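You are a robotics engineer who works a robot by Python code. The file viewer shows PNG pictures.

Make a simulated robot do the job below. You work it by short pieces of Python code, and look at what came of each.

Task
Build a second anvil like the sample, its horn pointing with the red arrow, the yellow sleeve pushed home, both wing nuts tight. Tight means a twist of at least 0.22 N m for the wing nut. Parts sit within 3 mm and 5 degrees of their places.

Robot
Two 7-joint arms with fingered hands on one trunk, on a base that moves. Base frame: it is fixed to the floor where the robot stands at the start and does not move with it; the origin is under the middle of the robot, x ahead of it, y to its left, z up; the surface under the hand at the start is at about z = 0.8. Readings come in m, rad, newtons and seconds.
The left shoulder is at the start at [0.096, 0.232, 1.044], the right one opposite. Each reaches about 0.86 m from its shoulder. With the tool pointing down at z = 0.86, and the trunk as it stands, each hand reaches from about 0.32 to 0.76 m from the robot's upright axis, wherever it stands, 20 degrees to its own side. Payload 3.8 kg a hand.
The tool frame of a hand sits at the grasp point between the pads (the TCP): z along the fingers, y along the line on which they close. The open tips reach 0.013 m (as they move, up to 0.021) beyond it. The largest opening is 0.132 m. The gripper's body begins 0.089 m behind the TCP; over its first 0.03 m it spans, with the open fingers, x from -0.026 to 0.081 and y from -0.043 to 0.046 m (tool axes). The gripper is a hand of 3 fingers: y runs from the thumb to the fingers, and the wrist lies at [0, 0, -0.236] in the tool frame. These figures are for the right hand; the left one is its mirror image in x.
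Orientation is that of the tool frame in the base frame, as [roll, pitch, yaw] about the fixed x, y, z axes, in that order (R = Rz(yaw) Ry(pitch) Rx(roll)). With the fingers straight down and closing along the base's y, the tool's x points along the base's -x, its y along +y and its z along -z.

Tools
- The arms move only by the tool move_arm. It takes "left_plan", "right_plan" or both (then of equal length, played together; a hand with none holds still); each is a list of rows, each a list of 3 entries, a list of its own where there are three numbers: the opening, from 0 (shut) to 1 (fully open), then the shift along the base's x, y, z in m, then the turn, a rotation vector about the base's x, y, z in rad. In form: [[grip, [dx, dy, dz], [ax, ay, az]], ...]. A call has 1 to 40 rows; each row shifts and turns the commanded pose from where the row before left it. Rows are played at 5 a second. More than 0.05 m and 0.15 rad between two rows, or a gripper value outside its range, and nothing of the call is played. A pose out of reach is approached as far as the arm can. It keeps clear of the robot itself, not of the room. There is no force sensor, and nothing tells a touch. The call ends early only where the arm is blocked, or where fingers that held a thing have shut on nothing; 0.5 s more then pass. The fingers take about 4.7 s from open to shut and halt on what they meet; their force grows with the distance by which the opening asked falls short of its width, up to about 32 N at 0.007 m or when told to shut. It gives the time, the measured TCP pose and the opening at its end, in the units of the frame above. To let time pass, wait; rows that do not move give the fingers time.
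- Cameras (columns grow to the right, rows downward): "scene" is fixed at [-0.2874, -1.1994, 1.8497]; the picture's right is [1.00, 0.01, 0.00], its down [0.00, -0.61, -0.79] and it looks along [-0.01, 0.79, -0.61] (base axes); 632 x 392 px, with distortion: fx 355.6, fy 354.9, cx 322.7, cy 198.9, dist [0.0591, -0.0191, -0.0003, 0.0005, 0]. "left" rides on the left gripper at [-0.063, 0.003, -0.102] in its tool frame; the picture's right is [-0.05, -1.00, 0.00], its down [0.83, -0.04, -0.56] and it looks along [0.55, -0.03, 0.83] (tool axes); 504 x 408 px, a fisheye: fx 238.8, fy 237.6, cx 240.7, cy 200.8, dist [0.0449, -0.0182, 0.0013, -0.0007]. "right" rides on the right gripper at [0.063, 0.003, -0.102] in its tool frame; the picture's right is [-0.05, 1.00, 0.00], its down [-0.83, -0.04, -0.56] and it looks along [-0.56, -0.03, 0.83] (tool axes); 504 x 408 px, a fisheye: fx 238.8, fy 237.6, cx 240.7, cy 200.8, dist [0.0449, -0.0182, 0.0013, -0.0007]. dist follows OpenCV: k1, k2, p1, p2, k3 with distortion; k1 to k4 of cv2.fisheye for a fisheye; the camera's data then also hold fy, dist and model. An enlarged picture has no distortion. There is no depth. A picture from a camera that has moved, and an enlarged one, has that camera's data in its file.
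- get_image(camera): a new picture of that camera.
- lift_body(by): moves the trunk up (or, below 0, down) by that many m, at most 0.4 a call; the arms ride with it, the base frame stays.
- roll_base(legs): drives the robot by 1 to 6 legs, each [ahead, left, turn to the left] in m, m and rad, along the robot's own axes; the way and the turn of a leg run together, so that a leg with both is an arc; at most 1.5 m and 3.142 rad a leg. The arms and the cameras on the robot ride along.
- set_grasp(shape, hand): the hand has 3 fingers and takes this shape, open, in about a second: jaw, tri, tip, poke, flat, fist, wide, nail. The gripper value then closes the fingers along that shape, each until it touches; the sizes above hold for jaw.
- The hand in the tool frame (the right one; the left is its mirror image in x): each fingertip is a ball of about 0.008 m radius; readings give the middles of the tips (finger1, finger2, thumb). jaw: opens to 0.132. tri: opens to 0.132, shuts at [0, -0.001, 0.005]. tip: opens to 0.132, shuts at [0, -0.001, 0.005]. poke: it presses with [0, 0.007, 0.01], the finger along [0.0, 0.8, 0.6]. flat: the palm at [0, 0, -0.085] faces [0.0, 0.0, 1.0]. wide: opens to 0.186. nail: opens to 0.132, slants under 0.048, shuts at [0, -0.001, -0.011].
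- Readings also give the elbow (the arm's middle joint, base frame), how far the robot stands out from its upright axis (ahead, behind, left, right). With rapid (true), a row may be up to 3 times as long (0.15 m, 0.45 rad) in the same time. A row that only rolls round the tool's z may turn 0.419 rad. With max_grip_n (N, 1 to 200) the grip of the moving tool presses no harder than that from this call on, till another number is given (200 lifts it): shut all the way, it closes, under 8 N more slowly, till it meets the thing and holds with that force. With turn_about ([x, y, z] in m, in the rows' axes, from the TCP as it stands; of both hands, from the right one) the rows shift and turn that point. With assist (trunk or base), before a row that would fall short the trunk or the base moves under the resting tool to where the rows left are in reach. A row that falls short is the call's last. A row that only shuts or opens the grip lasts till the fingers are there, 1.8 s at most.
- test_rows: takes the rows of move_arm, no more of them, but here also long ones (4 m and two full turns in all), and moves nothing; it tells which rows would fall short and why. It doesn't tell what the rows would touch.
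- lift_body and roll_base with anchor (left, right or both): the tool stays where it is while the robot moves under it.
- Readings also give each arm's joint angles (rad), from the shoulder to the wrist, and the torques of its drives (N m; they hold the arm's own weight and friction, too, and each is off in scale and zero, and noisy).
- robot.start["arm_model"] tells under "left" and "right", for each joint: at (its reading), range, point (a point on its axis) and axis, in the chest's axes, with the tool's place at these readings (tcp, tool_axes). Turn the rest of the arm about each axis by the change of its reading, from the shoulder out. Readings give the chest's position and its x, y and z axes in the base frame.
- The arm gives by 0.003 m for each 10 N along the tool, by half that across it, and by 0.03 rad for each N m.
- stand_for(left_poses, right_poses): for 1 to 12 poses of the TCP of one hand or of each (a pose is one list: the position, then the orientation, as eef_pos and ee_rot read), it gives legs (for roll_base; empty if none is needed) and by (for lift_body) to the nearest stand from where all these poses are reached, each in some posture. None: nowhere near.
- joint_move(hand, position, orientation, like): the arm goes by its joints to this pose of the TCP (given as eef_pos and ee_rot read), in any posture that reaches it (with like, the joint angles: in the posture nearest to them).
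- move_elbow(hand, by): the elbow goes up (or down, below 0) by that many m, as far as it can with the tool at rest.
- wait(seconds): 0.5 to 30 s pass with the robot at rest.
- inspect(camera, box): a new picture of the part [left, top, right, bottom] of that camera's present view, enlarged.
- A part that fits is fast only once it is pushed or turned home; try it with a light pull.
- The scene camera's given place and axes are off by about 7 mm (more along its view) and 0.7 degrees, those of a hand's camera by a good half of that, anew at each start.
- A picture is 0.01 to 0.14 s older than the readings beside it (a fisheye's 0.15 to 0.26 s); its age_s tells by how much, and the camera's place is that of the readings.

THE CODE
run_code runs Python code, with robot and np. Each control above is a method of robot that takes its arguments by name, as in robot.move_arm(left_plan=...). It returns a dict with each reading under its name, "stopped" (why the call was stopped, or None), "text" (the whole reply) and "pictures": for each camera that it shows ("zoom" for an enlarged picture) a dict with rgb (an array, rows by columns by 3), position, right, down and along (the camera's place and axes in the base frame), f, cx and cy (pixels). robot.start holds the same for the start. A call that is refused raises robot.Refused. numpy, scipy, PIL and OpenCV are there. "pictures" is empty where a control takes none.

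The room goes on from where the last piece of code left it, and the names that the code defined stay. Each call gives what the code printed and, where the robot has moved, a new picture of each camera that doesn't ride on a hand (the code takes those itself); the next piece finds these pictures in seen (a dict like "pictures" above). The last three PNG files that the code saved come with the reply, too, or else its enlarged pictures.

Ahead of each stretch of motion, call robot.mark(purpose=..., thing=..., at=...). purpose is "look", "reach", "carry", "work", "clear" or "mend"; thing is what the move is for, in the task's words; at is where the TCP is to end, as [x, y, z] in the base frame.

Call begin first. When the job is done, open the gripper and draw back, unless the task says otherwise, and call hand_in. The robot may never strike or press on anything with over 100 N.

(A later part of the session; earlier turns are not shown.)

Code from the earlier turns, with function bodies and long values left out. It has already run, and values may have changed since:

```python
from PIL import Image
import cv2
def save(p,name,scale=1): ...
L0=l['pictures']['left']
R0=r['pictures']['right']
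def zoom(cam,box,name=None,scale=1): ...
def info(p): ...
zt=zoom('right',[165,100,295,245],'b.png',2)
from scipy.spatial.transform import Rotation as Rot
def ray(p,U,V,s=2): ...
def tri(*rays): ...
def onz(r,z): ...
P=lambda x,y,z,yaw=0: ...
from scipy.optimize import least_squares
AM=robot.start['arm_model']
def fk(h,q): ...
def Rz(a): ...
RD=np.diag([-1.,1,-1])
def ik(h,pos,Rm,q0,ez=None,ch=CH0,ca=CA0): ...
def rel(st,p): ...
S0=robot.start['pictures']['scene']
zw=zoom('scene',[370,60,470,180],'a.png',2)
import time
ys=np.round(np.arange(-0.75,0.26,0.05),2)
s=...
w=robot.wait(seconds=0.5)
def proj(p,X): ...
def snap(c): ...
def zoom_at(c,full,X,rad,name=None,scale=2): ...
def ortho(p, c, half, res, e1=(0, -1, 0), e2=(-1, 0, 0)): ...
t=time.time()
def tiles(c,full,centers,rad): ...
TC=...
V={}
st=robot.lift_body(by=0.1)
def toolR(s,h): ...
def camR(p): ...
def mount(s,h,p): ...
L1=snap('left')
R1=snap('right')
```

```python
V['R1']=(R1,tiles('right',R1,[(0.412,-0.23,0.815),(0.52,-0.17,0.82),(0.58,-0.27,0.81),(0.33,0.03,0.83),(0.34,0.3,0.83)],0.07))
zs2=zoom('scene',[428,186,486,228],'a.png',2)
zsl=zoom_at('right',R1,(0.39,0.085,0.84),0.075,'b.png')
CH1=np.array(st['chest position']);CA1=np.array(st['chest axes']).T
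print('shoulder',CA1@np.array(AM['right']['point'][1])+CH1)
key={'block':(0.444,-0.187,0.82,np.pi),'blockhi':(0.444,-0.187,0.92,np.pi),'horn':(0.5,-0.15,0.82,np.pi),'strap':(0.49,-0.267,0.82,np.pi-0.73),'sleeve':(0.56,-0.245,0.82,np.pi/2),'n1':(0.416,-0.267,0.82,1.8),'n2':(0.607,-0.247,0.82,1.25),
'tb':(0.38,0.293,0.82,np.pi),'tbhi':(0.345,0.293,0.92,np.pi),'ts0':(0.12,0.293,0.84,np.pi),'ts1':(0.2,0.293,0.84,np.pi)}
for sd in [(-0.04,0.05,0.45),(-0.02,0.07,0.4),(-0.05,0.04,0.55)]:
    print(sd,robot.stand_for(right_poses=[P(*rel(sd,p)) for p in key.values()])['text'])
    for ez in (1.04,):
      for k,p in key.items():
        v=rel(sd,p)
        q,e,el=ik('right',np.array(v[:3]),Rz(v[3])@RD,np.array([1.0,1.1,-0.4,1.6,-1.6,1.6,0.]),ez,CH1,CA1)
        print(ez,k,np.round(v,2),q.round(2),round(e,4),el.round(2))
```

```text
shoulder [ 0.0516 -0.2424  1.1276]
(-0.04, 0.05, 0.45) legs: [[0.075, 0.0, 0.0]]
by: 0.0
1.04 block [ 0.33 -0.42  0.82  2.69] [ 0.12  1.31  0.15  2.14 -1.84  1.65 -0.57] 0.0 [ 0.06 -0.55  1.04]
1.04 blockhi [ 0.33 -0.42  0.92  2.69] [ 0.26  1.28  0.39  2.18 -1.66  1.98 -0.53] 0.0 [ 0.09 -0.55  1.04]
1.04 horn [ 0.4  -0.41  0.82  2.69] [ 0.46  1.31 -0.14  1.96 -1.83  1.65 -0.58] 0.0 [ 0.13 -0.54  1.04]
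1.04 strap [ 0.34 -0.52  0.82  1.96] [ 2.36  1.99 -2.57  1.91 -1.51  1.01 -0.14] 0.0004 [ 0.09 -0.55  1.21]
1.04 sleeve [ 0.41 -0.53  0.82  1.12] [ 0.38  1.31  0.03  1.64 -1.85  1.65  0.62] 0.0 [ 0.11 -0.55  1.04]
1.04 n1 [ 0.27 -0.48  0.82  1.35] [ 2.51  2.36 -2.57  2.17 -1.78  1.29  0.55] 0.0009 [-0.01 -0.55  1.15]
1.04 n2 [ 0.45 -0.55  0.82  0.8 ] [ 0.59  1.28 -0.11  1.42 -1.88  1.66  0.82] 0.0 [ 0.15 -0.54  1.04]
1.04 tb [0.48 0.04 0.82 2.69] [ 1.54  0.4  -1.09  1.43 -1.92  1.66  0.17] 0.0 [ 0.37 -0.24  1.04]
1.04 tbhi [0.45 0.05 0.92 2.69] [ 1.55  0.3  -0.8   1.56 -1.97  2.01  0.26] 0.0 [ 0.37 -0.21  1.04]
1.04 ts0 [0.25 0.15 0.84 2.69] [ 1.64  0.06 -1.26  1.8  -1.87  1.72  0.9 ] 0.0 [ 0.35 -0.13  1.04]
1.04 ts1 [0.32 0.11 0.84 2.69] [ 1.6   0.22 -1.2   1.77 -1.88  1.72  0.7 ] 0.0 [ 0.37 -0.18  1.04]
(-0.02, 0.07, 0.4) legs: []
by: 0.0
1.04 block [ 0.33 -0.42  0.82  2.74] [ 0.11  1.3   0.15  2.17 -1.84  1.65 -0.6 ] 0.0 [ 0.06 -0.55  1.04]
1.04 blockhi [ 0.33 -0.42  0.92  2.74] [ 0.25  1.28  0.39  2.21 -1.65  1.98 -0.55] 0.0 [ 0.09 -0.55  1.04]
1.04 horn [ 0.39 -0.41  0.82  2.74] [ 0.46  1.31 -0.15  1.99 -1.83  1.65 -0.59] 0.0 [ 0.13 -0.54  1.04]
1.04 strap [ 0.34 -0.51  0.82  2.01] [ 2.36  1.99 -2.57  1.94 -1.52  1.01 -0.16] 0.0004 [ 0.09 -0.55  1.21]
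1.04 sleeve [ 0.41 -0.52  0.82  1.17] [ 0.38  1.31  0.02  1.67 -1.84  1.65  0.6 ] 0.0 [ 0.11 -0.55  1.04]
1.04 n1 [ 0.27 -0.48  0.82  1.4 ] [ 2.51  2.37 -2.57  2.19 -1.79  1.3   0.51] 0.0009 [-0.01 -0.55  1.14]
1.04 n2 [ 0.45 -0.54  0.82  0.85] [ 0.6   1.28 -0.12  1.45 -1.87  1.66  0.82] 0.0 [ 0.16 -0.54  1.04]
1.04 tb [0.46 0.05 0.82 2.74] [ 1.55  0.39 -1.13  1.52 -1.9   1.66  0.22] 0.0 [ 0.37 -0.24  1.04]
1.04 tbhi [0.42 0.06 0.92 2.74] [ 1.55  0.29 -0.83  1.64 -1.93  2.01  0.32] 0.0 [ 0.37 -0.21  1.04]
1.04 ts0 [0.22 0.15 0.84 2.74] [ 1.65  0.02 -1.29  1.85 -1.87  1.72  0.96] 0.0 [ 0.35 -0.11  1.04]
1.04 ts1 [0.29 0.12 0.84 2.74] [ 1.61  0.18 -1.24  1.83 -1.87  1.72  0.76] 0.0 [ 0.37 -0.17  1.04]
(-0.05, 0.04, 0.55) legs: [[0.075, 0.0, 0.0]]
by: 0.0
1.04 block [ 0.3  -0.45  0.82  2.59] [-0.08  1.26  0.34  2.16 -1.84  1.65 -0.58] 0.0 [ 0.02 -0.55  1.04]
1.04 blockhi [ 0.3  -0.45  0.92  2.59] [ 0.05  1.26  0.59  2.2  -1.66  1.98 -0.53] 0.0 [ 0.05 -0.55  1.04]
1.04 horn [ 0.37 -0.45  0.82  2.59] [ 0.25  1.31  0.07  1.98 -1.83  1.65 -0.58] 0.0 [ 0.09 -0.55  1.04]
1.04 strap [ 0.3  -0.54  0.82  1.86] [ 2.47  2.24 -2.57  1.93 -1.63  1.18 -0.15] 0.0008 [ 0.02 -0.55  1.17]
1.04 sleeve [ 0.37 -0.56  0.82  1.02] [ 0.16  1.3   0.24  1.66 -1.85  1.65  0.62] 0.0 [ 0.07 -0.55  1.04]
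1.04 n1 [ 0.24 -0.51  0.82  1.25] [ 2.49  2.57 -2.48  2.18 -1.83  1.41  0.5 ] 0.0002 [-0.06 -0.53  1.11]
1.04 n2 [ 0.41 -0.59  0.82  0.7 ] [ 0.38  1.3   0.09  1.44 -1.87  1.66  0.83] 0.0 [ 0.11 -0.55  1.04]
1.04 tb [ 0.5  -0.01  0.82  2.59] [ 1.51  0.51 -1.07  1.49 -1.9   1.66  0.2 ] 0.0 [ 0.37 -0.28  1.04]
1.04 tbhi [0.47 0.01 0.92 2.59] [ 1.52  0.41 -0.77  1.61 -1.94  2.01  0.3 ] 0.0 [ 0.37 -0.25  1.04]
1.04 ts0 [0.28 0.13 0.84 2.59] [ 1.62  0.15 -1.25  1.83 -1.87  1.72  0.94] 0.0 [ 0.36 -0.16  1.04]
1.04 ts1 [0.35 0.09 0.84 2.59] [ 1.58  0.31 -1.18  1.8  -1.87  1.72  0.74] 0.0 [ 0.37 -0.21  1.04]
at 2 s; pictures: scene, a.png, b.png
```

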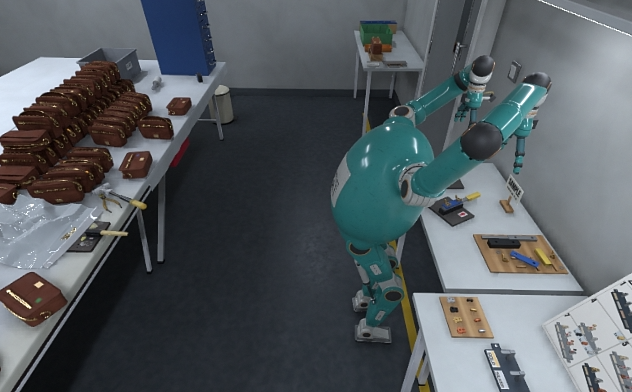

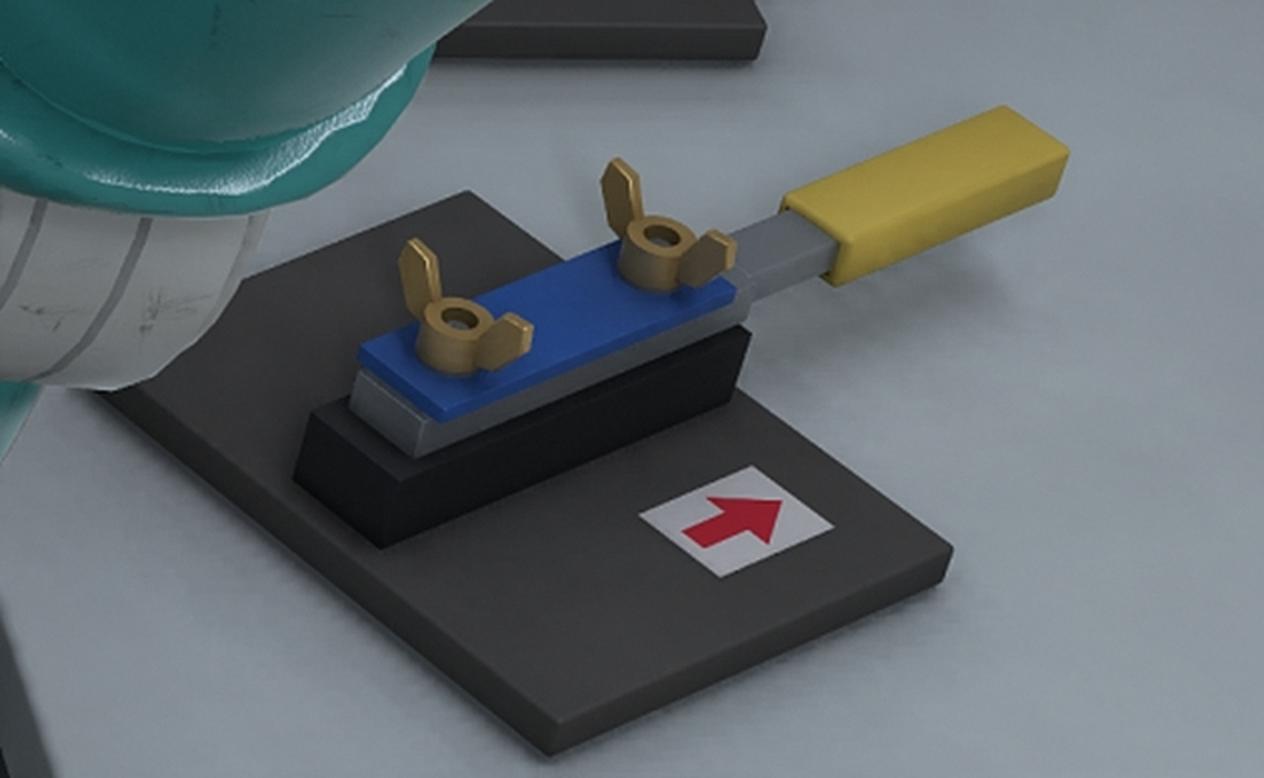

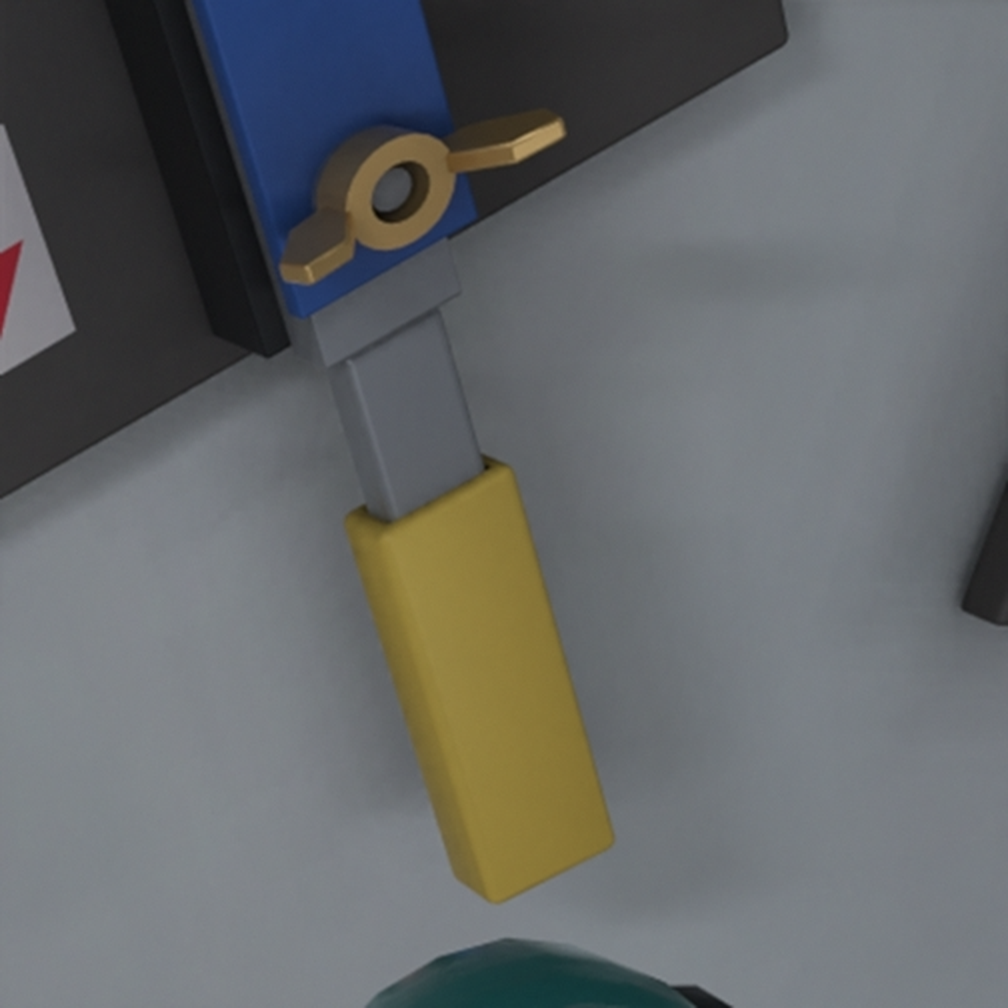

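```python
print('table left edge',onz(ray(L0,100,60),0.8),onz(ray(L0,140,327),0.8))
sd=(-0.06,0.09,0.48)
for p in [(0.09,0.293,0.84,np.pi),(0.12,0.293,0.84,np.pi),(0.12,0.293,0.90,np.pi),(0.13,0.2,0.90,np.pi),(0.2,0.12,0.92,np.pi),(0.38,0.293,0.88,np.pi),(0.31,0.293,0.86,0.3),(0.416,-0.267,0.82,1.8)]:
    print(p,np.round(rel(sd,p),3),robot.stand_for(right_poses=[P(*rel(sd,p))])['text'].replace('\n',' '))
def Rx(a): return Rot.from_rotvec([a,0,0]).as_matrix()
def Ry(a): return Rot.from_rotvec([0,a,0]).as_matrix()
RLp=Rx(-np.radians(25))@Rz(np.pi/2)@RD;print(RLp)
pL=np.array([0.28,0.46,0.835])
v=rel(sd,[*pL,0])
print(robot.stand_for(left_poses=[[*v[:3],*Rot.from_matrix(Rz(-sd[2])@RLp).as_euler('xyz')]])['text'])
print(ik('left',np.array(v[:3]),Rz(-sd[2])@RLp,np.array([0.5,1.0,0,1.6,1.6,1.5,0.]),1.0,CH1,CA1))
print(ik('left',np.array(v[:3]),Rz(-sd[2])@RLp,np.array(st['left_joint angles']),1.0,CH1,CA1))
```

```text
table left edge [0.436 0.454 0.8  ] [0.162  0.4566 0.8   ]
(0.09, 0.293, 0.84, 3.141592653589793) [0.227 0.111 0.84  2.662] legs: [] by: 0.0
(0.12, 0.293, 0.84, 3.141592653589793) [0.253 0.097 0.84  2.662] legs: [] by: 0.0
(0.12, 0.293, 0.9, 3.141592653589793) [0.253 0.097 0.9   2.662] legs: [] by: 0.0
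(0.13, 0.2, 0.9, 3.141592653589793) [0.219 0.01  0.9   2.662] legs: [] by: -0.1
(0.2, 0.12, 0.92, 3.141592653589793) [ 0.244 -0.093  0.92   2.662] legs: [[-0.075, 0.0, 0.0]] by: 0.0
(0.38, 0.293, 0.88, 3.141592653589793) [ 0.484 -0.023  0.88   2.662] legs: [] by: 0.0
(0.31, 0.293, 0.86, 0.3) [ 0.422  0.009  0.86  -0.18 ] legs: [] by: 0.0
(0.416, -0.267, 0.82, 1.8) [ 0.257 -0.536  0.82   1.32 ] legs: [] by: 0.0
[[-0.     -1.      0.    ]
 [-0.9063  0.     -0.4226]
 [ 0.4226 -0.     -0.9063]]
legs: []
by: 0.0
(array([ 1.7872, -0.397 ,  1.728 ,  1.6625,  1.9369,  2.0071, -1.3647]), np.float64(0.0001562855919942479), array([0.3121, 0.0434, 1.0549]))
(array([ 1.0754,  0.9129, -0.589 ,  1.6443, -1.5813,  1.6555,  0.3127]), np.float64(2.7937512044682277e-08), array([0.2817, 0.4356, 1.    ]))
at 2 s; pictures: scene
```

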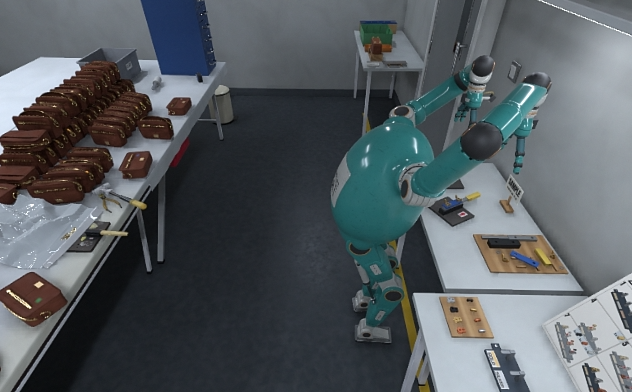

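```python
th=sd[2]
Vm=np.array([[np.sin(th)/th,-(1-np.cos(th))/th],[(1-np.cos(th))/th,np.sin(th)/th]])
v=np.linalg.solve(Vm,np.array(sd[:2]));print(v)
st=robot.roll_base(legs=[[float(v[0]),float(v[1]),th]]);print(st['text'])
L2=snap('left');R2=snap('right')
save(R2,'a.png',2);save(L2,'b.png',2)
```

```text
[-0.0372  0.1027]
clock: 4.4
left_eef_pos: [0.1448, 0.3158, 1.1882]
left_ee_rot: [-3.138, 0.0, -2.664]
left_width: 0.1318
left_shape: jaw
left_fingertips: [[-0.0128, 0.0739, 0.0052], [0.0116, 0.0733, 0.0057], [0.0002, -0.0751, 0.0037]]
left_joint angles: [2.14, 0.974, -0.709, 2.047, -0.841, 2.009, 0.267]
left_joint torques: [10.52, 2.96, 4.69, -3.69, 0.04, 0.07, -0.01]
left_elbow: [0.0706, 0.5659, 1.281]
right_eef_pos: [0.3117, 0.0645, 1.2292]
right_ee_rot: [-3.139, 0.005, -2.668]
right_width: 0.1319
right_shape: jaw
right_fingertips: [[0.0116, 0.0735, 0.0061], [-0.0115, 0.0738, 0.0054], [-0.0005, -0.0746, 0.0039]]
right_joint angles: [0.192, 2.559, 0.82, 1.772, -0.517, 1.705, 2.421]
right_joint torques: [5.48, 4.96, 4.8, -3.56, -0.02, -0.03, 0.0]
right_elbow: [0.2242, -0.2191, 1.4025]
trunk travel left (down, up): [-0.431, 0.051]
robot x, y, heading: [-0.0547, 0.0892, 0.48]
stands out: [0.406, 0.28, 0.437, 0.48]
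chest position: [-0.0418, 0.0995, 1.135]
chest axes: [[0.8403, 0.433, -0.3261], [-0.4582, 0.8889, -0.0003], [0.2897, 0.1497, 0.9453]]
at 4 s; pictures: scene, a.png, b.png
```

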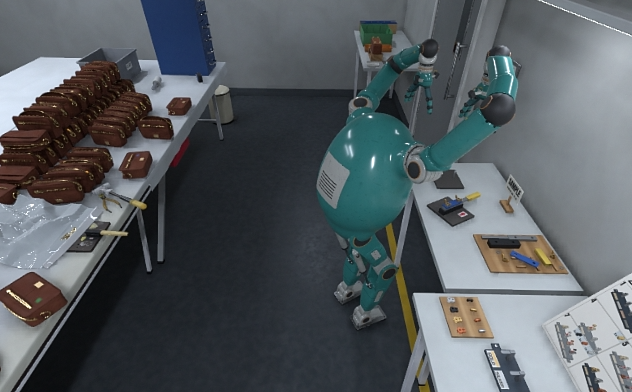

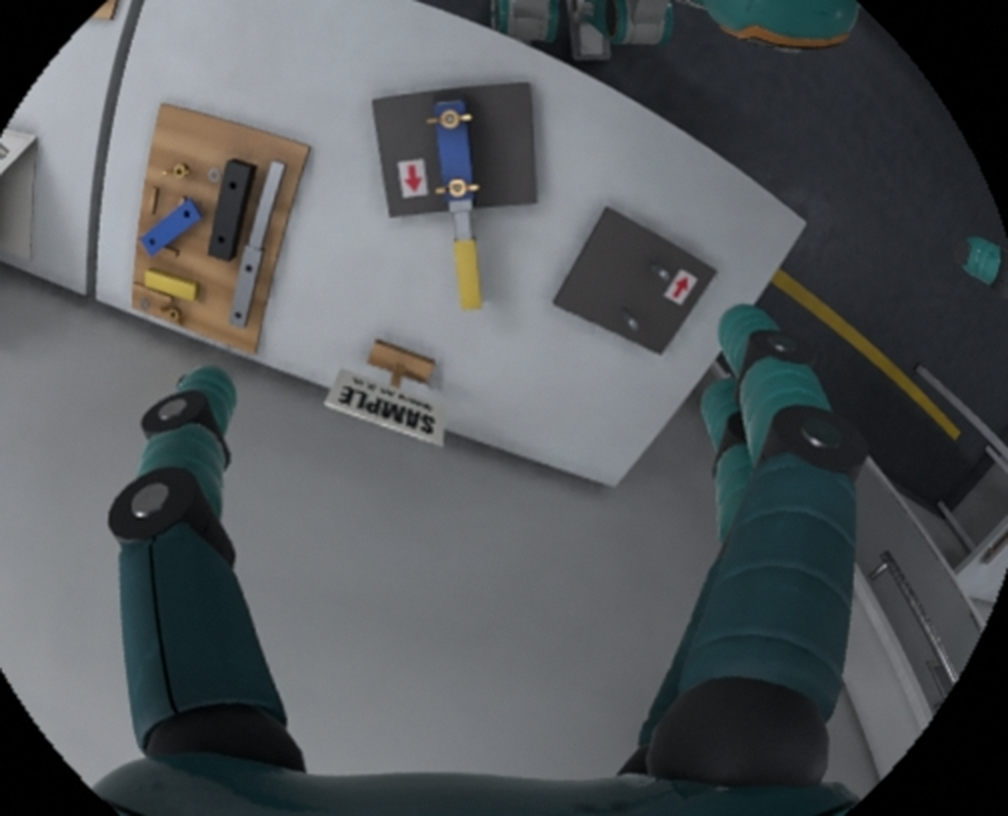

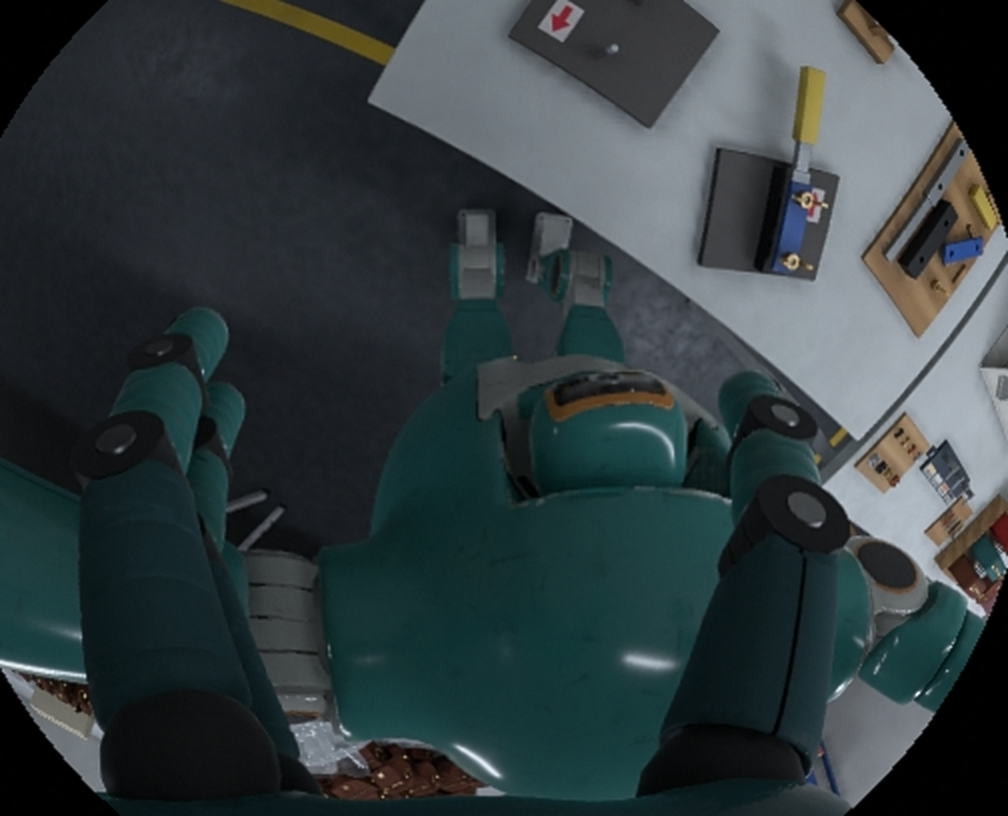

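```python
V['R2']=(R2,tiles('right',R2,[(0.43,-0.22,0.815),(0.53,-0.17,0.82),(0.57,-0.27,0.81),(0.30,0.02,0.84),(0.40,0.09,0.84),(0.34,0.31,0.83)],0.07))
V['L2']=(L2,tiles('left',L2,[(0.30,0.02,0.84),(0.32,0.31,0.83),(0.45,-0.22,0.815)],0.07))
SR={'R0':robot.start,'L0':robot.start,'R2':st,'L2':st}
CH=np.array(st['chest position']);CA=np.array(st['chest axes']).T
pos=np.array([0.446,-0.187,0.895]);Rm=Rz(np.pi)@RD
q,e,el=ik('right',pos,Rm,np.array([0.2,1.28,0.39,2.1,-1.66,1.9,-0.5]),1.04,CH,CA);print(q,e,el)
eul=lambda Rm:[float(a) for a in Rot.from_matrix(Rm).as_euler('xyz')]
robot.mark(purpose='reach',thing='black block of the anvil',at=[0.444,-0.187,0.822])
try:
    st=robot.joint_move(hand='right',position=pos.tolist(),orientation=eul(Rm),like=q.tolist());print(st['text'])
    R3=snap('right');save(R3,'a.png',2)
except robot.Refused as e: print('refused',e)
```

```text
[ 0.0603  1.2671  0.5062  2.0723 -1.7372  1.8992 -0.7218] 2.1511366266987783e-08 [ 0.2369 -0.3805  1.04  ]
clock: 8.7
left_eef_pos: [0.145, 0.3158, 1.1882]
left_ee_rot: [-3.141, -0.001, -2.662]
left_width: 0.1318
left_shape: jaw
left_fingertips: [[-0.0128, 0.0739, 0.0052], [0.0116, 0.0733, 0.0057], [0.0002, -0.0751, 0.0037]]
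left_joint angles: [2.138, 0.974, -0.709, 2.049, -0.843, 2.009, 0.267]
left_joint torques: [10.93, 2.97, 4.7, -3.69, 0.08, 0.13, 0.0]
left_elbow: [0.0707, 0.5652, 1.279]
right_eef_pos: [0.4465, -0.1866, 0.8951]
right_ee_rot: [3.14, -0.001, -0.001]
right_width: 0.1319
right_shape: jaw
right_fingertips: [[0.0116, 0.0735, 0.0061], [-0.0115, 0.0738, 0.0054], [-0.0005, -0.0746, 0.0039]]
right_joint angles: [-0.019, 1.358, 0.504, 2.066, -1.679, 1.794, -0.705]
right_joint torques: [2.8, 15.95, 9.17, 0.96, 0.09, 0.07, -0.04]
right_elbow: [0.2319, -0.3885, 1.0681]
trunk travel left (down, up): [-0.431, 0.051]
robot x, y, heading: [-0.0548, 0.0893, 0.48]
stands out: [0.406, 0.28, 0.437, 0.63]
chest position: [-0.0418, 0.0994, 1.1354]
chest axes: [[0.8404, 0.4335, -0.3252], [-0.4584, 0.8887, -0.0001], [0.289, 0.1491, 0.9456]]
at 9 s; pictures: scene, a.png
```

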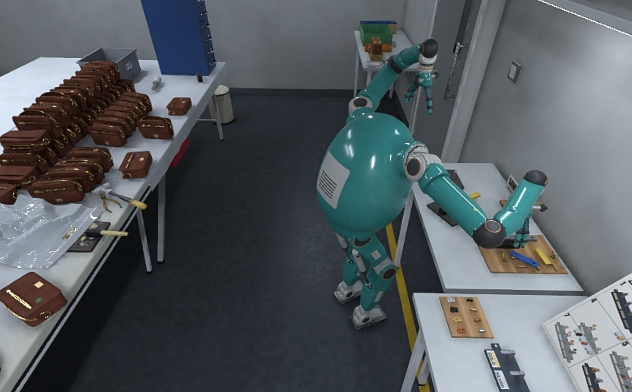

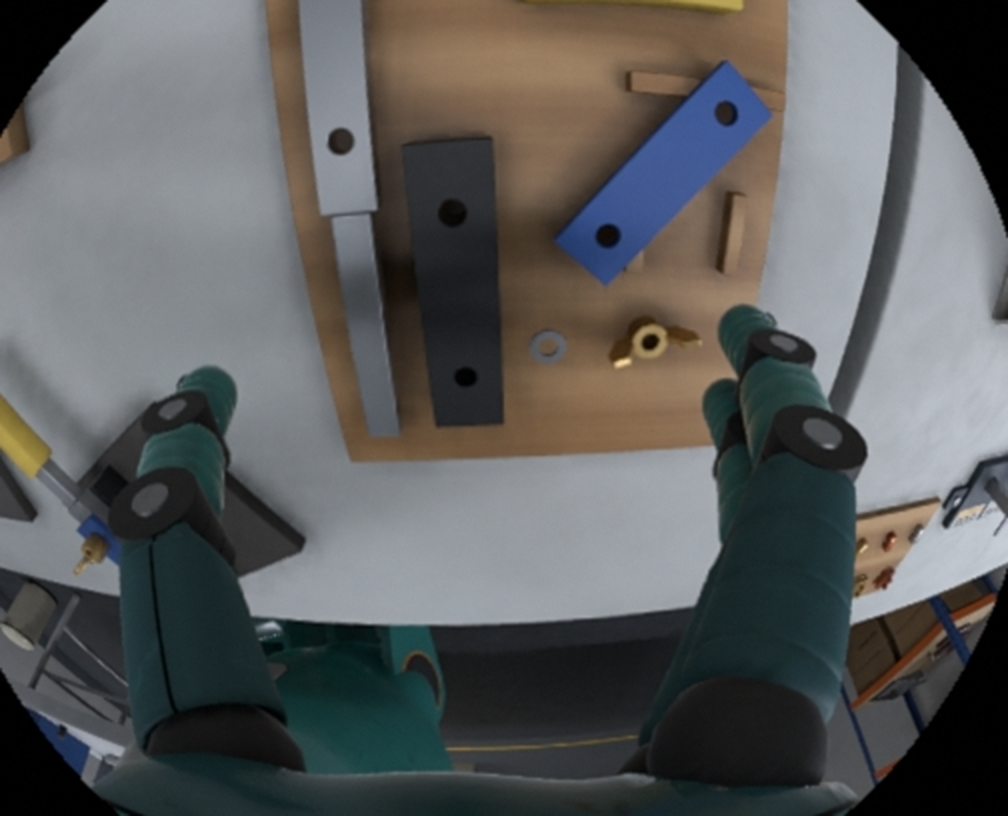

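```python
SR['R3']=st
V['R3']=(R3,tiles('right',R3,[(0.411,-0.2,0.82),(0.49,-0.168,0.82),(0.416,-0.267,0.816),(0.465,-0.245,0.817),(0.515,-0.29,0.817)],0.028))
from scipy.ndimage import map_coordinates,gaussian_filter
def best_tile(ts,X,m=0.009):
    b=None
    for p in ts:
        uv=proj(p,np.array(X)+m*np.array([[1,0,0],[-1,0,0],[0,1,0],[0,-1,0]]));H,W=p['rgb'].shape[:2]
        if uv.min()>0 and uv[:,0].max()<W-1 and uv[:,1].max()<H-1 and (b is None or p['f']>b['f']): b=p
    return b
def find_circle(p,X,r,win=0.007,res=0.0001,rtol=0.12):
    half=win+r*1.5
    im=ortho(p,X,half,res);n=im.shape[0]
    g=gaussian_filter(np.log(im.astype(float)+12),(1.5,1.5,0))
    gy,gx=np.gradient(g,axis=(0,1))
    from scipy.signal import fftconvolve
    best=(-1,)
    for rr in r/res*np.linspace(1-rtol,1+rtol,7):
        k=int(rr+4);yy,xx=np.mgrid[-k:k+1,-k:k+1];d=np.hypot(xx,yy)+1e-9;w=np.exp(-(d-rr)**2/4);w/=w.sum()
        sc=np.sqrt(sum((fftconvolve(gx[...,c],(w*xx/d)[::-1,::-1],'same')+fftconvolve(gy[...,c],(w*yy/d)[::-1,::-1],'same'))**2 for c in range(3)))
        m=int(n/2-win/res);sc[:m]=0;sc[-m:]=0;sc[:,:m]=0;sc[:,-m:]=0
        i=np.unravel_index(sc.argmax(),sc.shape)
        if sc[i]>best[0]: best=(sc[i],i[1],i[0],rr)
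    _,cx,cy,rr=best
    for it in range(2):
        an=np.linspace(0,2*np.pi,90,endpoint=False);rs=rr+np.arange(-5,5.01,0.25)
        xs=cx+np.outer(np.cos(an),rs);ys=cy+np.outer(np.sin(an),rs)
        lin=gaussian_filter(im.astype(float),(1,1,0))
        pr=np.stack([map_coordinates(lin[...,c],[ys,xs],order=3) for c in range(3)],-1)
        gr=np.linalg.norm(np.gradient(pr,axis=1),axis=2);j=gr.argmax(1)
        ex=xs[np.arange(90),j];ey=ys[np.arange(90),j]
        s=least_squares(lambda a:np.hypot(ex-a[0],ey-a[1])-a[2],[cx,cy,rr],loss='soft_l1',f_scale=0.5)
        cx,cy,rr=s.x
    Xc=np.array(X)+(cx-n/2)*res*np.array([0,-1,0])+(cy-n/2)*res*np.array([-1,0,0])
    dbg=im.copy();cv2.circle(dbg,(int(cx*16),int(cy*16)),int(rr*16),(255,0,0),1,cv2.LINE_AA,4)
    return Xc,rr*res,proj(p,Xc)[0],cv2.resize(dbg,(140,140),interpolation=cv2.INTER_AREA)
LM={'bk1':([0.4107,-0.1874,0.826],0.0048),'bk2':([0.4779,-0.1876,0.826],0.0048),'h1':([0.5039,-0.1493,0.82],0.0048),'h2':([0.5698,-0.151,0.82],0.0048),
'bl1':([0.465,-0.2447,0.817],0.0048),'bl2':([0.5151,-0.2897,0.817],0.0048),'n1':([0.4164,-0.2672,0.816],0.0041),'n2':([0.6069,-0.2466,0.816],0.0041),'w1':([0.4117,-0.2237,0.807],0.008),'w2':([0.6151,-0.3004,0.807],0.008),
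'sn1':([0.2642,0.0148,0.863],0.0041),'sn2':([0.3227,0.0477,0.863],0.0041)}
OBS={}
def normuv(p,uv): return np.array([(uv[0]-p['cx'])/p['f'],(uv[1]-p['cy'])/p['f']])
def detect(views,names,corr=lambda v,p:p,win=0.007,fn='a.png'):
    rows=[]
    for v in views:
        row=[]
        for k in names:
            X,r=LM[k]
            p=best_tile([corr(v,t) for t in V[v][1]],X)
            if p is None: row.append(np.zeros((140,140,3),np.uint8));continue
            Xc,rr,uv,dbg=find_circle(p,X,r,win)
            OBS[(v,k)]=normuv(p,uv);row.append(dbg);print(v,k,Xc,round(rr,5))
        rows.append(np.hstack(row))
    Image.fromarray(np.vstack(rows)).save(fn)
detect(['R0','R1','R2','R3','L0','L2'],list(LM))
```

```text
R0 bk1 [ 0.4111 -0.1874  0.826 ] 0.00501
R0 bk2 [ 0.4781 -0.1874  0.826 ] 0.0049
R0 h1 [ 0.5041 -0.1492  0.82  ] 0.0049
R0 h2 [ 0.5703 -0.1508  0.82  ] 0.00485
R0 bl1 [ 0.4655 -0.2447  0.817 ] 0.00496
R0 bl2 [ 0.5154 -0.2894  0.817 ] 0.0049
R0 n1 [ 0.417  -0.2673  0.816 ] 0.00433
R0 n2 [ 0.6075 -0.2463  0.816 ] 0.00427
R0 w1 [ 0.4117 -0.2237  0.807 ] 0.00811
R0 w2 [ 0.6148 -0.3001  0.807 ] 0.0081
R0 sn1 [0.2654 0.0149 0.863 ] 0.00435
R0 sn2 [0.3237 0.0473 0.863 ] 0.00434
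R1 bk1 [ 0.4127 -0.1876  0.826 ] 0.00505
R1 bk2 [ 0.4795 -0.1875  0.826 ] 0.0049
R1 h1 [ 0.5059 -0.1494  0.82  ] 0.0049
R1 h2 [ 0.5719 -0.151   0.82  ] 0.00484
R1 bl1 [ 0.4668 -0.2445  0.817 ] 0.00493
R1 bl2 [ 0.5166 -0.2889  0.817 ] 0.00486
R1 n1 [ 0.4188 -0.267   0.816 ] 0.00429
R1 n2 [ 0.6085 -0.2461  0.816 ] 0.00426
R1 w1 [ 0.4135 -0.2237  0.807 ] 0.00805
R1 w2 [ 0.6157 -0.2996  0.807 ] 0.00803
R1 sn1 [0.2679 0.0132 0.863 ] 0.00431
R1 sn2 [0.3257 0.0456 0.863 ] 0.0043
R2 bk1 [ 0.4126 -0.1906  0.826 ] 0.00499
R2 bk2 [ 0.4798 -0.1905  0.826 ] 0.00495
R2 h1 [ 0.5065 -0.1502  0.82  ] 0.00493
R2 h2 [ 0.5731 -0.1519  0.82  ] 0.00488
R2 bl1 [ 0.4672 -0.2478  0.817 ] 0.00494
R2 bl2 [ 0.5174 -0.2926  0.817 ] 0.00493
R2 n1 [ 0.4188 -0.2697  0.816 ] 0.00431
R2 n2 [ 0.6103 -0.2487  0.816 ] 0.00431
R2 w1 [ 0.4134 -0.2262  0.807 ] 0.00815
R2 w2 [ 0.6176 -0.303   0.807 ] 0.00816
R2 sn1 [0.2665 0.0126 0.863 ] 0.00431
R2 sn2 [0.3249 0.0453 0.863 ] 0.00429
R3 bk1 [ 0.4145 -0.1807  0.826 ] 0.00425
R3 bk2 [ 0.4849 -0.1946  0.826 ] 0.00485
R3 h1 [ 0.5109 -0.1423  0.82  ] 0.00445
R3 bl1 [ 0.4618 -0.2374  0.817 ] 0.00458
R3 bl2 [ 0.5132 -0.2825  0.817 ] 0.00514
R3 n1 [ 0.4141 -0.2596  0.816 ] 0.00427
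L0 bk1 [ 0.4103 -0.1901  0.826 ] 0.00512
L0 bk2 [ 0.4782 -0.1897  0.826 ] 0.00503
L0 h1 [ 0.5055 -0.1475  0.82  ] 0.00501
L0 h2 [ 0.5725 -0.1492  0.82  ] 0.00499
L0 bl1 [ 0.4654 -0.2477  0.817 ] 0.00511
L0 bl2 [ 0.5159 -0.2926  0.817 ] 0.005
L0 n1 [ 0.4166 -0.269   0.816 ] 0.0044
L0 w1 [ 0.4112 -0.2251  0.807 ] 0.00825
L0 sn1 [0.2627 0.0151 0.863 ] 0.00443
L0 sn2 [0.3218 0.0483 0.863 ] 0.00442
L2 bk1 [ 0.4135 -0.1888  0.826 ] 0.00496
L2 bk2 [ 0.4806 -0.1886  0.826 ] 0.00494
L2 h1 [ 0.5067 -0.1454  0.82  ] 0.00493
L2 bl1 [ 0.468  -0.2456  0.817 ] 0.00494
L2 bl2 [ 0.518  -0.2902  0.817 ] 0.00491
L2 n1 [ 0.4193 -0.2662  0.816 ] 0.00433
L2 w1 [ 0.4136 -0.2204  0.807 ] 0.00703
L2 sn1 [0.267  0.0144 0.863 ] 0.00436
L2 sn2 [0.3254 0.0473 0.863 ] 0.00436
at 9 s; pictures: a.png
```

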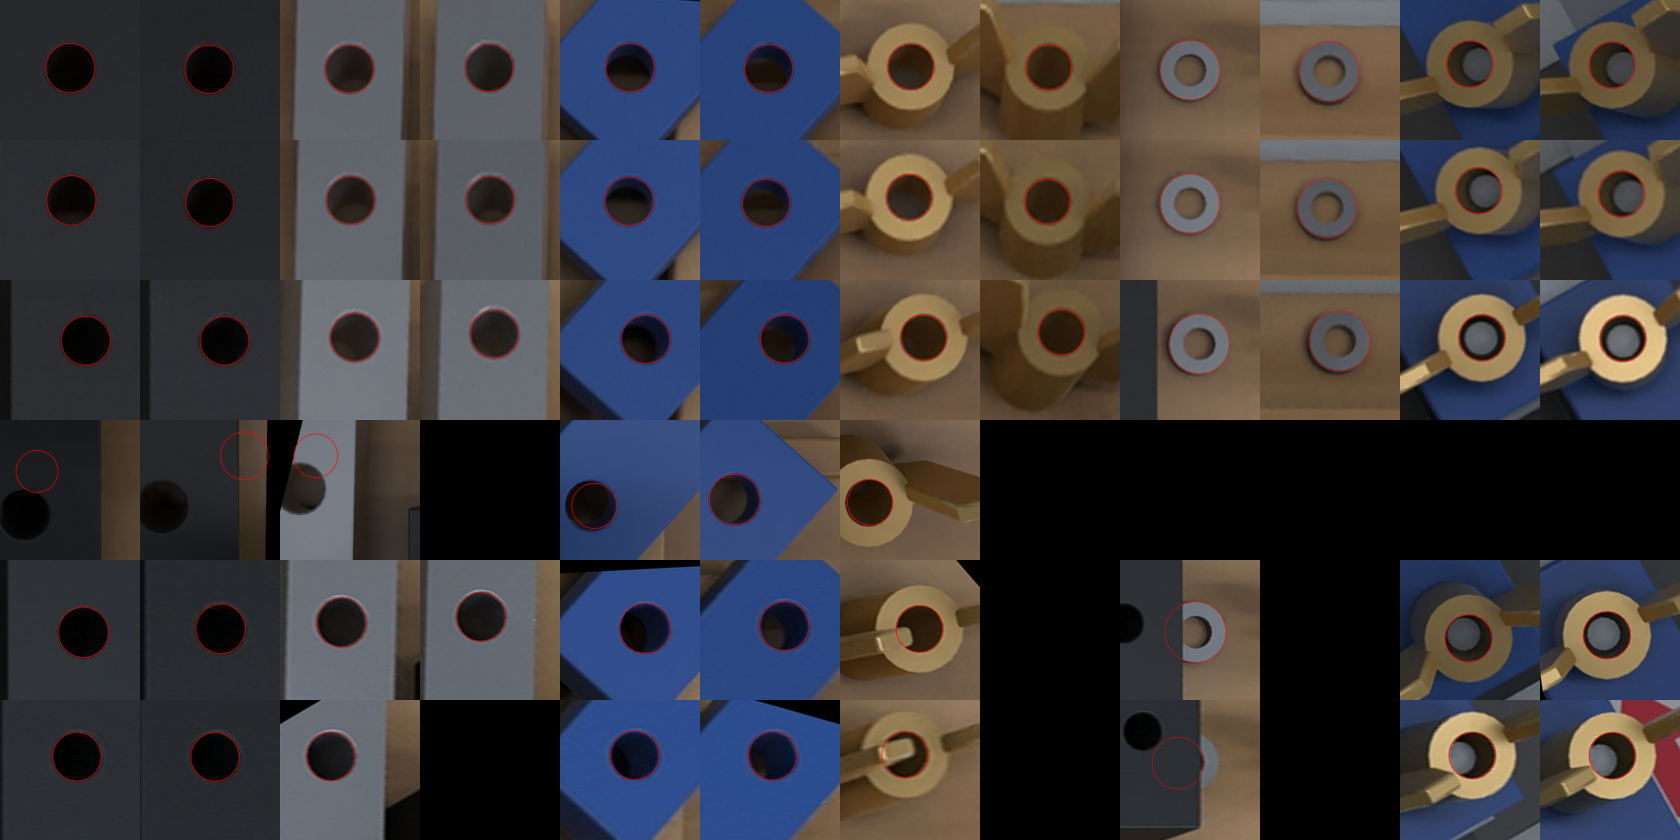

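```python
def shift(p,d): q=dict(p);q['position']=p['position']+np.array(d);return q
V['R3'][1].append(zoom_at('right',R3,(0.408,-0.215,0.807),0.02))
detect(['R3'],list(LM),corr=lambda v,p:shift(p,(0.004,-0.008,0)))
for k in [('L0','w1'),('L2','w1')]: OBS.pop(k,None)
NOM={'right':(np.array([0.063,0.003,-0.102]),Rot.from_matrix([mount(SR[v],'right',V[v][0])[1] for v in ('R0','R2','R3')]).mean().as_matrix()),
     'left':(np.array([-0.063,0.003,-0.102]),Rot.from_matrix([mount(SR[v],'left',V[v][0])[1] for v in ('L0','L2')]).mean().as_matrix())}
SR['R1']={'right_eef_pos':[0.3183,-0.1941,1.2285],'right_ee_rot':[-3.14,0.0,3.14]}
for v in SR: print(v,mount(SR[v],'right' if v[0]=='R' else 'left',V[v][0])[0])
EQ=[('bk1','bk2'),('h1','h2'),('bl1','bl2'),('n1','n2'),('w1','w2'),('sn1','sn2')]
DIST=[('bk1','bk2'),('h1','h2'),('bl1','bl2'),('sn1','sn2')]
OLD={'R0','R1','L0'}
CMD={}
rv=lambda a:Rot.from_rotvec(a).as_matrix()
lg=lambda M:Rot.from_matrix(M).as_rotvec()
def bundle(verbose=True):
    global MT,TP,XL
    vs=sorted({v for v,k in OBS});ks=sorted({k for v,k in OBS})
    nv=len(vs)
    def unpack(x):
        mt={h:(NOM[h][0]+x[6*i:6*i+3],rv(x[6*i+3:6*i+6])@NOM[h][1]) for i,h in enumerate(('right','left'))}
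        tp={}
        for i,v in enumerate(vs):
            h='right' if v[0]=='R' else 'left';d=x[16+6*i:22+6*i]
            tp[v]=(np.array(SR[v][h+'_eef_pos'])+d[:3],rv(d[3:])@TR0[v])
        xl={k:x[16+6*nv+3*i:19+6*nv+3*i] for i,k in enumerate(ks)}
        return mt,tp,xl
    TR0={v:toolR(SR[v],'right' if v[0]=='R' else 'left') for v in vs}
    def res(x,parts=False):
        mt,tp,xl=unpack(x)
        r=[x[:12]/np.tile([.004]*3+[.007]*3,2),x[12:15]/ODO]
        cp={}
        for i,v in enumerate(vs):
            h='right' if v[0]=='R' else 'left';d=x[16+6*i:22+6*i];p,Rt=tp[v];c=V[v][0]
            r+=[d[:3]/0.0005,d[3:]/0.002,(p+Rt@NOM[h][0]-c['position'])/0.001,lg(Rt@NOM[h][1]@camR(c).T)/0.002]
            if v in CMD: r+=[(p-CMD[v][0])/0.0007,lg(Rt@CMD[v][1].T)/0.003]
            o=p+Rt@mt[h][0];Rc=Rt@mt[h][1]
            if v in OLD: o=Rz(x[14])@o+[x[12],x[13],0];Rc=Rz(x[14])@Rc
            cp[v]=(o,Rc)
        ro=[]
        for (v,k),uv in OBS.items():
            o,Rc=cp[v];d=Rc.T@(xl[k]-o);n=np.linalg.norm(d);e=np.r_[uv,1];e/=np.linalg.norm(e)
            ro.append((d/n-e)/np.hypot(0.0002,0.00006/n))
        r+=[[(xl[a][2]-xl[b][2])/0.00015 for a,b in EQ if a in xl and b in xl],[(np.linalg.norm(xl[a]-xl[b])-x[15])/0.0001 for a,b in DIST if a in xl and b in xl]]
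        r+=[(xl[k]-LM[k][0])/0.02 for k in ks]
        if parts: return ro
        return np.concatenate(r+ro)
    x0=np.r_[np.zeros(15),0.067,np.zeros(6*nv),np.concatenate([LM[k][0] for k in ks])]
    s=least_squares(res,x0,x_scale=0.001,loss='soft_l1',f_scale=2.5)
    MT,TP,XL=unpack(s.x);sg=np.sqrt(np.diag(np.linalg.inv(s.jac.T@s.jac)))
    print('cost',2*s.cost,'mountR',s.x[:6],sg[:6],'\nmountL',s.x[6:12],sg[6:12],'\nodo',s.x[12:15],sg[12:15],'pitch',s.x[15])
    if verbose:
        for i,v in enumerate(vs): print(v,s.x[16+6*i:22+6*i])
        for i,k in enumerate(ks): print(k,XL[k],sg[16+6*nv+3*i:19+6*nv+3*i])
    print('outliers',[(k,round(np.linalg.norm(e),1)) for k,e in zip(OBS,res(s.x,True)) if np.linalg.norm(e)>2.5])
ODO=np.array([.004,.004,.004]);bundle()
ODO=np.array([.0001,.0001,.0001]);bundle()
```

```text
R3 bk2 [ 0.4785 -0.1858  0.826 ] 0.00533
R3 bl1 [ 0.4658 -0.2447  0.817 ] 0.00512
R3 bl2 [ 0.5172 -0.2905  0.817 ] 0.00514
R3 n1 [ 0.418  -0.2674  0.816 ] 0.00443
R3 w1 [ 0.4122 -0.223   0.807 ] 0.00825
R0 [ 0.0642  0.0033 -0.1028]
L0 [-0.0593  0.0037 -0.1028]
R2 [ 0.0652  0.0031 -0.1033]
L2 [-0.0639  0.0038 -0.1014]
R3 [ 0.061   0.0031 -0.1026]
R1 [ 0.0625  0.0039 -0.1011]
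cost 1285.2013803490354 mountR [-0.0011  0.0042 -0.0013  0.0003 -0.0011 -0.0049] [0.0009 0.0009 0.0027 0.0017 0.0016 0.0042] 
mountL [-0.0022  0.0038  0.0037  0.0073  0.0055 -0.001 ] [0.002  0.0015 0.0027 0.002  0.0019 0.0042] 
odo [-0.002  -0.0005 -0.0005] [0.0013 0.001  0.0012] pitch 0.06615255994816877
L0 [-0.0011 -0.0001  0.0004 -0.0028 -0.0001 -0.0001]
L2 [ 0.0002  0.0007 -0.0004  0.0019  0.001   0.0003]
R0 [ 0.0003 -0.0001 -0.0004 -0.0009 -0.0022 -0.0018]
R1 [-0.0001  0.0005  0.0002  0.0015 -0.002  -0.0004]
R2 [-0.0006 -0.0005  0.      0.0001  0.0042 -0.0023]
R3 [-0.0004 -0.0001  0.0006  0.0024 -0.0004  0.0053]
bk1 [ 0.4108 -0.1839  0.8315] [0.0007 0.0006 0.0027]
bk2 [ 0.4767 -0.1827  0.8324] [0.0008 0.0007 0.0027]
bl1 [ 0.4642 -0.2394  0.8241] [0.0009 0.0008 0.0027]
bl2 [ 0.5139 -0.2833  0.824 ] [0.0011 0.0009 0.0028]
h1 [ 0.506  -0.1453  0.8205] [0.0007 0.0007 0.0027]
h2 [ 0.5721 -0.1462  0.8207] [0.0008 0.0009 0.0027]
n1 [ 0.4172 -0.2623  0.8215] [0.001  0.0007 0.0027]
n2 [ 0.6061 -0.2407  0.8214] [0.0011 0.0011 0.0027]
sn1 [0.2659 0.0168 0.8656] [0.0006 0.0007 0.0028]
sn2 [0.3238 0.0495 0.8654] [0.0006 0.0005 0.0028]
w1 [ 0.4114 -0.219   0.8134] [0.0009 0.0007 0.0027]
w2 [ 0.6129 -0.2937  0.8133] [0.0013 0.0012 0.0028]
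outliers [(('R0', 'bk1'), np.float64(4.7)), (('R0', 'bk2'), np.float64(3.3)), (('R0', 'h1'), np.float64(6.3)), (('R1', 'bk1'), np.float64(3.7)), (('R1', 'bk2'), np.float64(2.9)), (('R1', 'h1'), np.float64(5.8)), (('R3', 'bk1'), np.float64(78.1)), (('R3', 'bk2'), np.float64(15.1)), (('R3', 'h1'), np.float64(68.0)), (('R3', 'bl1'), np.float64(3.7))]
cost 1288.0369479257802 mountR [-0.0004  0.0031 -0.0011 -0.0004 -0.0009 -0.0096] [0.0006 0.0006 0.0027 0.0016 0.0016 0.0021] 
mountL [ 0.      0.0026  0.0037  0.0066  0.0054 -0.0057] [0.0011 0.0009 0.0027 0.0019 0.0019 0.0022] 
odo [-0. -0. -0.] [0.0001 0.0001 0.0001] pitch 0.06603260542986854
L0 [-0.0013 -0.0001  0.0004 -0.0028  0.     -0.0002]
L2 [ 0.0003  0.0007 -0.0004  0.002   0.0009  0.0006]
R0 [ 0.0002 -0.0002 -0.0004 -0.001  -0.002  -0.002 ]
R1 [-0.0001  0.0005  0.      0.0013 -0.0018 -0.0005]
R2 [-0.0004 -0.0004 -0.      0.0005  0.0038 -0.002 ]
R3 [-0.0003 -0.0001  0.0008  0.0023 -0.0004  0.0057]
bk1 [ 0.4117 -0.1834  0.8319] [0.0004 0.0004 0.0027]
bk2 [ 0.4774 -0.1819  0.8328] [0.0004 0.0004 0.0027]
bl1 [ 0.4653 -0.2386  0.8244] [0.0004 0.0005 0.0027]
bl2 [ 0.5151 -0.2821  0.8243] [0.0005 0.0006 0.0027]
h1 [ 0.5066 -0.1445  0.8208] [0.0005 0.0005 0.0027]
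h2 [ 0.5725 -0.145   0.8211] [0.0005 0.0005 0.0027]
n1 [ 0.4184 -0.2616  0.8218] [0.0004 0.0005 0.0027]
n2 [ 0.6069 -0.2392  0.8217] [0.0007 0.0007 0.0027]
sn1 [0.2661 0.0161 0.8661] [0.0005 0.0004 0.0027]
sn2 [0.3236 0.0491 0.866 ] [0.0005 0.0004 0.0027]
w1 [ 0.4125 -0.2185  0.8137] [0.0004 0.0004 0.0027]
w2 [ 0.6139 -0.2921  0.8137] [0.0007 0.0007 0.0027]
outliers [(('R0', 'bk1'), np.float64(4.8)), (('R0', 'bk2'), np.float64(3.3)), (('R0', 'h1'), np.float64(6.6)), (('R1', 'bk1'), np.float64(3.7)), (('R1', 'bk2'), np.float64(2.9)), (('R1', 'h1'), np.float64(6.1)), (('R3', 'bk1'), np.float64(79.1)), (('R3', 'bk2'), np.float64(14.7)), (('R3', 'h1'), np.float64(67.6)), (('R3', 'bl1'), np.float64(3.7))]
at 9 s; pictures: a.png
```

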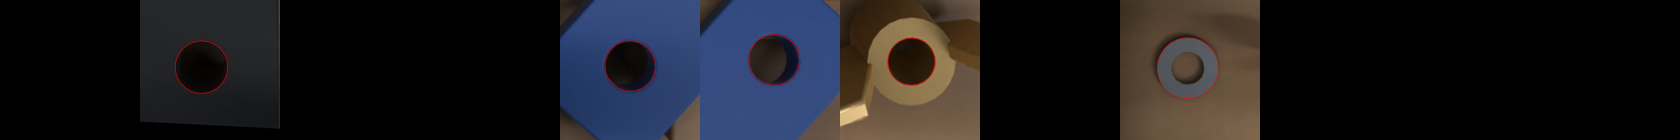

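```python
V['R3'][1].extend([zoom_at('right',R3,(0.406,-0.178,0.826),0.02),zoom_at('right',R3,(0.503,-0.139,0.82),0.02)])
detect(['R3'],list(LM),corr=lambda v,p:shift(p,(0.004,-0.008,0)))
ODO=np.array([.004,.004,.004]);bundle(False)
ODO=np.array([.0001,.0001,.0001]);bundle()
def cor(v,p):
    h='right' if v[0]=='R' else 'left';t,Rt=TP[v];q=dict(p);Rc=Rt@MT[h][1]
    q['position']=t+Rt@MT[h][0];q['right'],q['down'],q['along']=Rc.T;return q
zf1=zoom('right',[340,145,410,225]);zf2=zoom('right',[65,175,130,240])
def draw(p,polys,name,scale=2,col=(255,0,0)):
    im=np.array(Image.fromarray(p['rgb']).resize((p['rgb'].shape[1]*scale,p['rgb'].shape[0]*scale),Image.LANCZOS))
    for X in polys:
        uv=(proj(p,X)+0.5)*scale-0.5
        cv2.polylines(im,[np.round(uv*16).astype(np.int32)],True,col,1,cv2.LINE_AA,4)
    Image.fromarray(im).save(name)
def ball(p,c,r):
    d=c-p['position'];d/=np.linalg.norm(d);a=np.cross(d,[0.3,0.5,0.1]);a/=np.linalg.norm(a);b=np.cross(d,a)
    t=np.linspace(0,2*np.pi,40)[:,None];return c+r*(a*np.cos(t)+b*np.sin(t))
tips=[TP['R3'][0]+TP['R3'][1]@np.array(t) for t in st['right_fingertips']]
for z,n in ((zf1,'b.png'),(zf2,'c.png')):
    p=cor('R3',z);draw(p,[ball(p,t,0.008) for t in tips],n)
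```

```text
R3 bk1 [ 0.4096 -0.1861  0.826 ] 0.00515
R3 bk2 [ 0.4785 -0.1858  0.826 ] 0.00533
R3 h1 [ 0.5082 -0.1471  0.82  ] 0.00531
R3 bl1 [ 0.4658 -0.2447  0.817 ] 0.00512
R3 bl2 [ 0.5172 -0.2905  0.817 ] 0.00514
R3 n1 [ 0.418  -0.2674  0.816 ] 0.00443
R3 w1 [ 0.4122 -0.223   0.807 ] 0.00825
cost 46.61046100608852 mountR [-0.0003  0.0023  0.     -0.0038 -0.0035 -0.0012] [0.0008 0.0007 0.0026 0.0012 0.0013 0.0041] 
mountL [ 0.0002 -0.002   0.0029  0.0006 -0.0012 -0.0001] [0.0019 0.0011 0.0026 0.0017 0.0016 0.0041] 
odo [-0.0012  0.0019  0.0005] [0.0013 0.0009 0.0011] pitch 0.06589120606113329
outliers []
cost 52.998267379745535 mountR [ 0.0009  0.0027 -0.0001 -0.0033 -0.004  -0.0059] [0.0005 0.0005 0.0026 0.0012 0.0013 0.002 ] 
mountL [ 0.0022 -0.0002  0.0027  0.0012 -0.0011 -0.0045] [0.001  0.0008 0.0026 0.0016 0.0016 0.0021] 
odo [-0.  0.  0.] [0.0001 0.0001 0.0001] pitch 0.06610546429822012
L0 [-0.001   0.0003  0.0001 -0.0012  0.0002 -0.0002]
L2 [ 0.0004  0.0002 -0.0001  0.0011 -0.0001  0.0005]
R0 [ 0.0004 -0.      0.0002 -0.0005 -0.0012 -0.0012]
R1 [-0.0002  0.0007  0.0005  0.0007 -0.0012  0.0004]
R2 [-0.0005 -0.0008  0.0001  0.0001  0.0014  0.0001]
R3 [-0.0005 -0.0001 -0.0004  0.0008 -0.0003  0.0007]
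bk1 [ 0.4114 -0.1823  0.8326] [0.0004 0.0004 0.0026]
bk2 [ 0.4775 -0.1818  0.8327] [0.0004 0.0004 0.0026]
bl1 [ 0.4654 -0.2383  0.8237] [0.0004 0.0004 0.0027]
bl2 [ 0.515  -0.282   0.8237] [0.0005 0.0005 0.0027]
h1 [ 0.5056 -0.1435  0.8227] [0.0004 0.0004 0.0026]
h2 [ 0.5717 -0.1447  0.8227] [0.0005 0.0005 0.0026]
n1 [ 0.4185 -0.2612  0.8208] [0.0004 0.0004 0.0027]
n2 [ 0.6075 -0.2393  0.8208] [0.0006 0.0006 0.0027]
sn1 [0.2664 0.0165 0.8676] [0.0005 0.0004 0.0026]
sn2 [0.3239 0.0491 0.8676] [0.0005 0.0004 0.0026]
w1 [ 0.4129 -0.218   0.8124] [0.0004 0.0004 0.0027]
w2 [ 0.6147 -0.2924  0.8124] [0.0007 0.0007 0.0027]
outliers []
at 9 s; pictures: a.png, b.png, c.png
```

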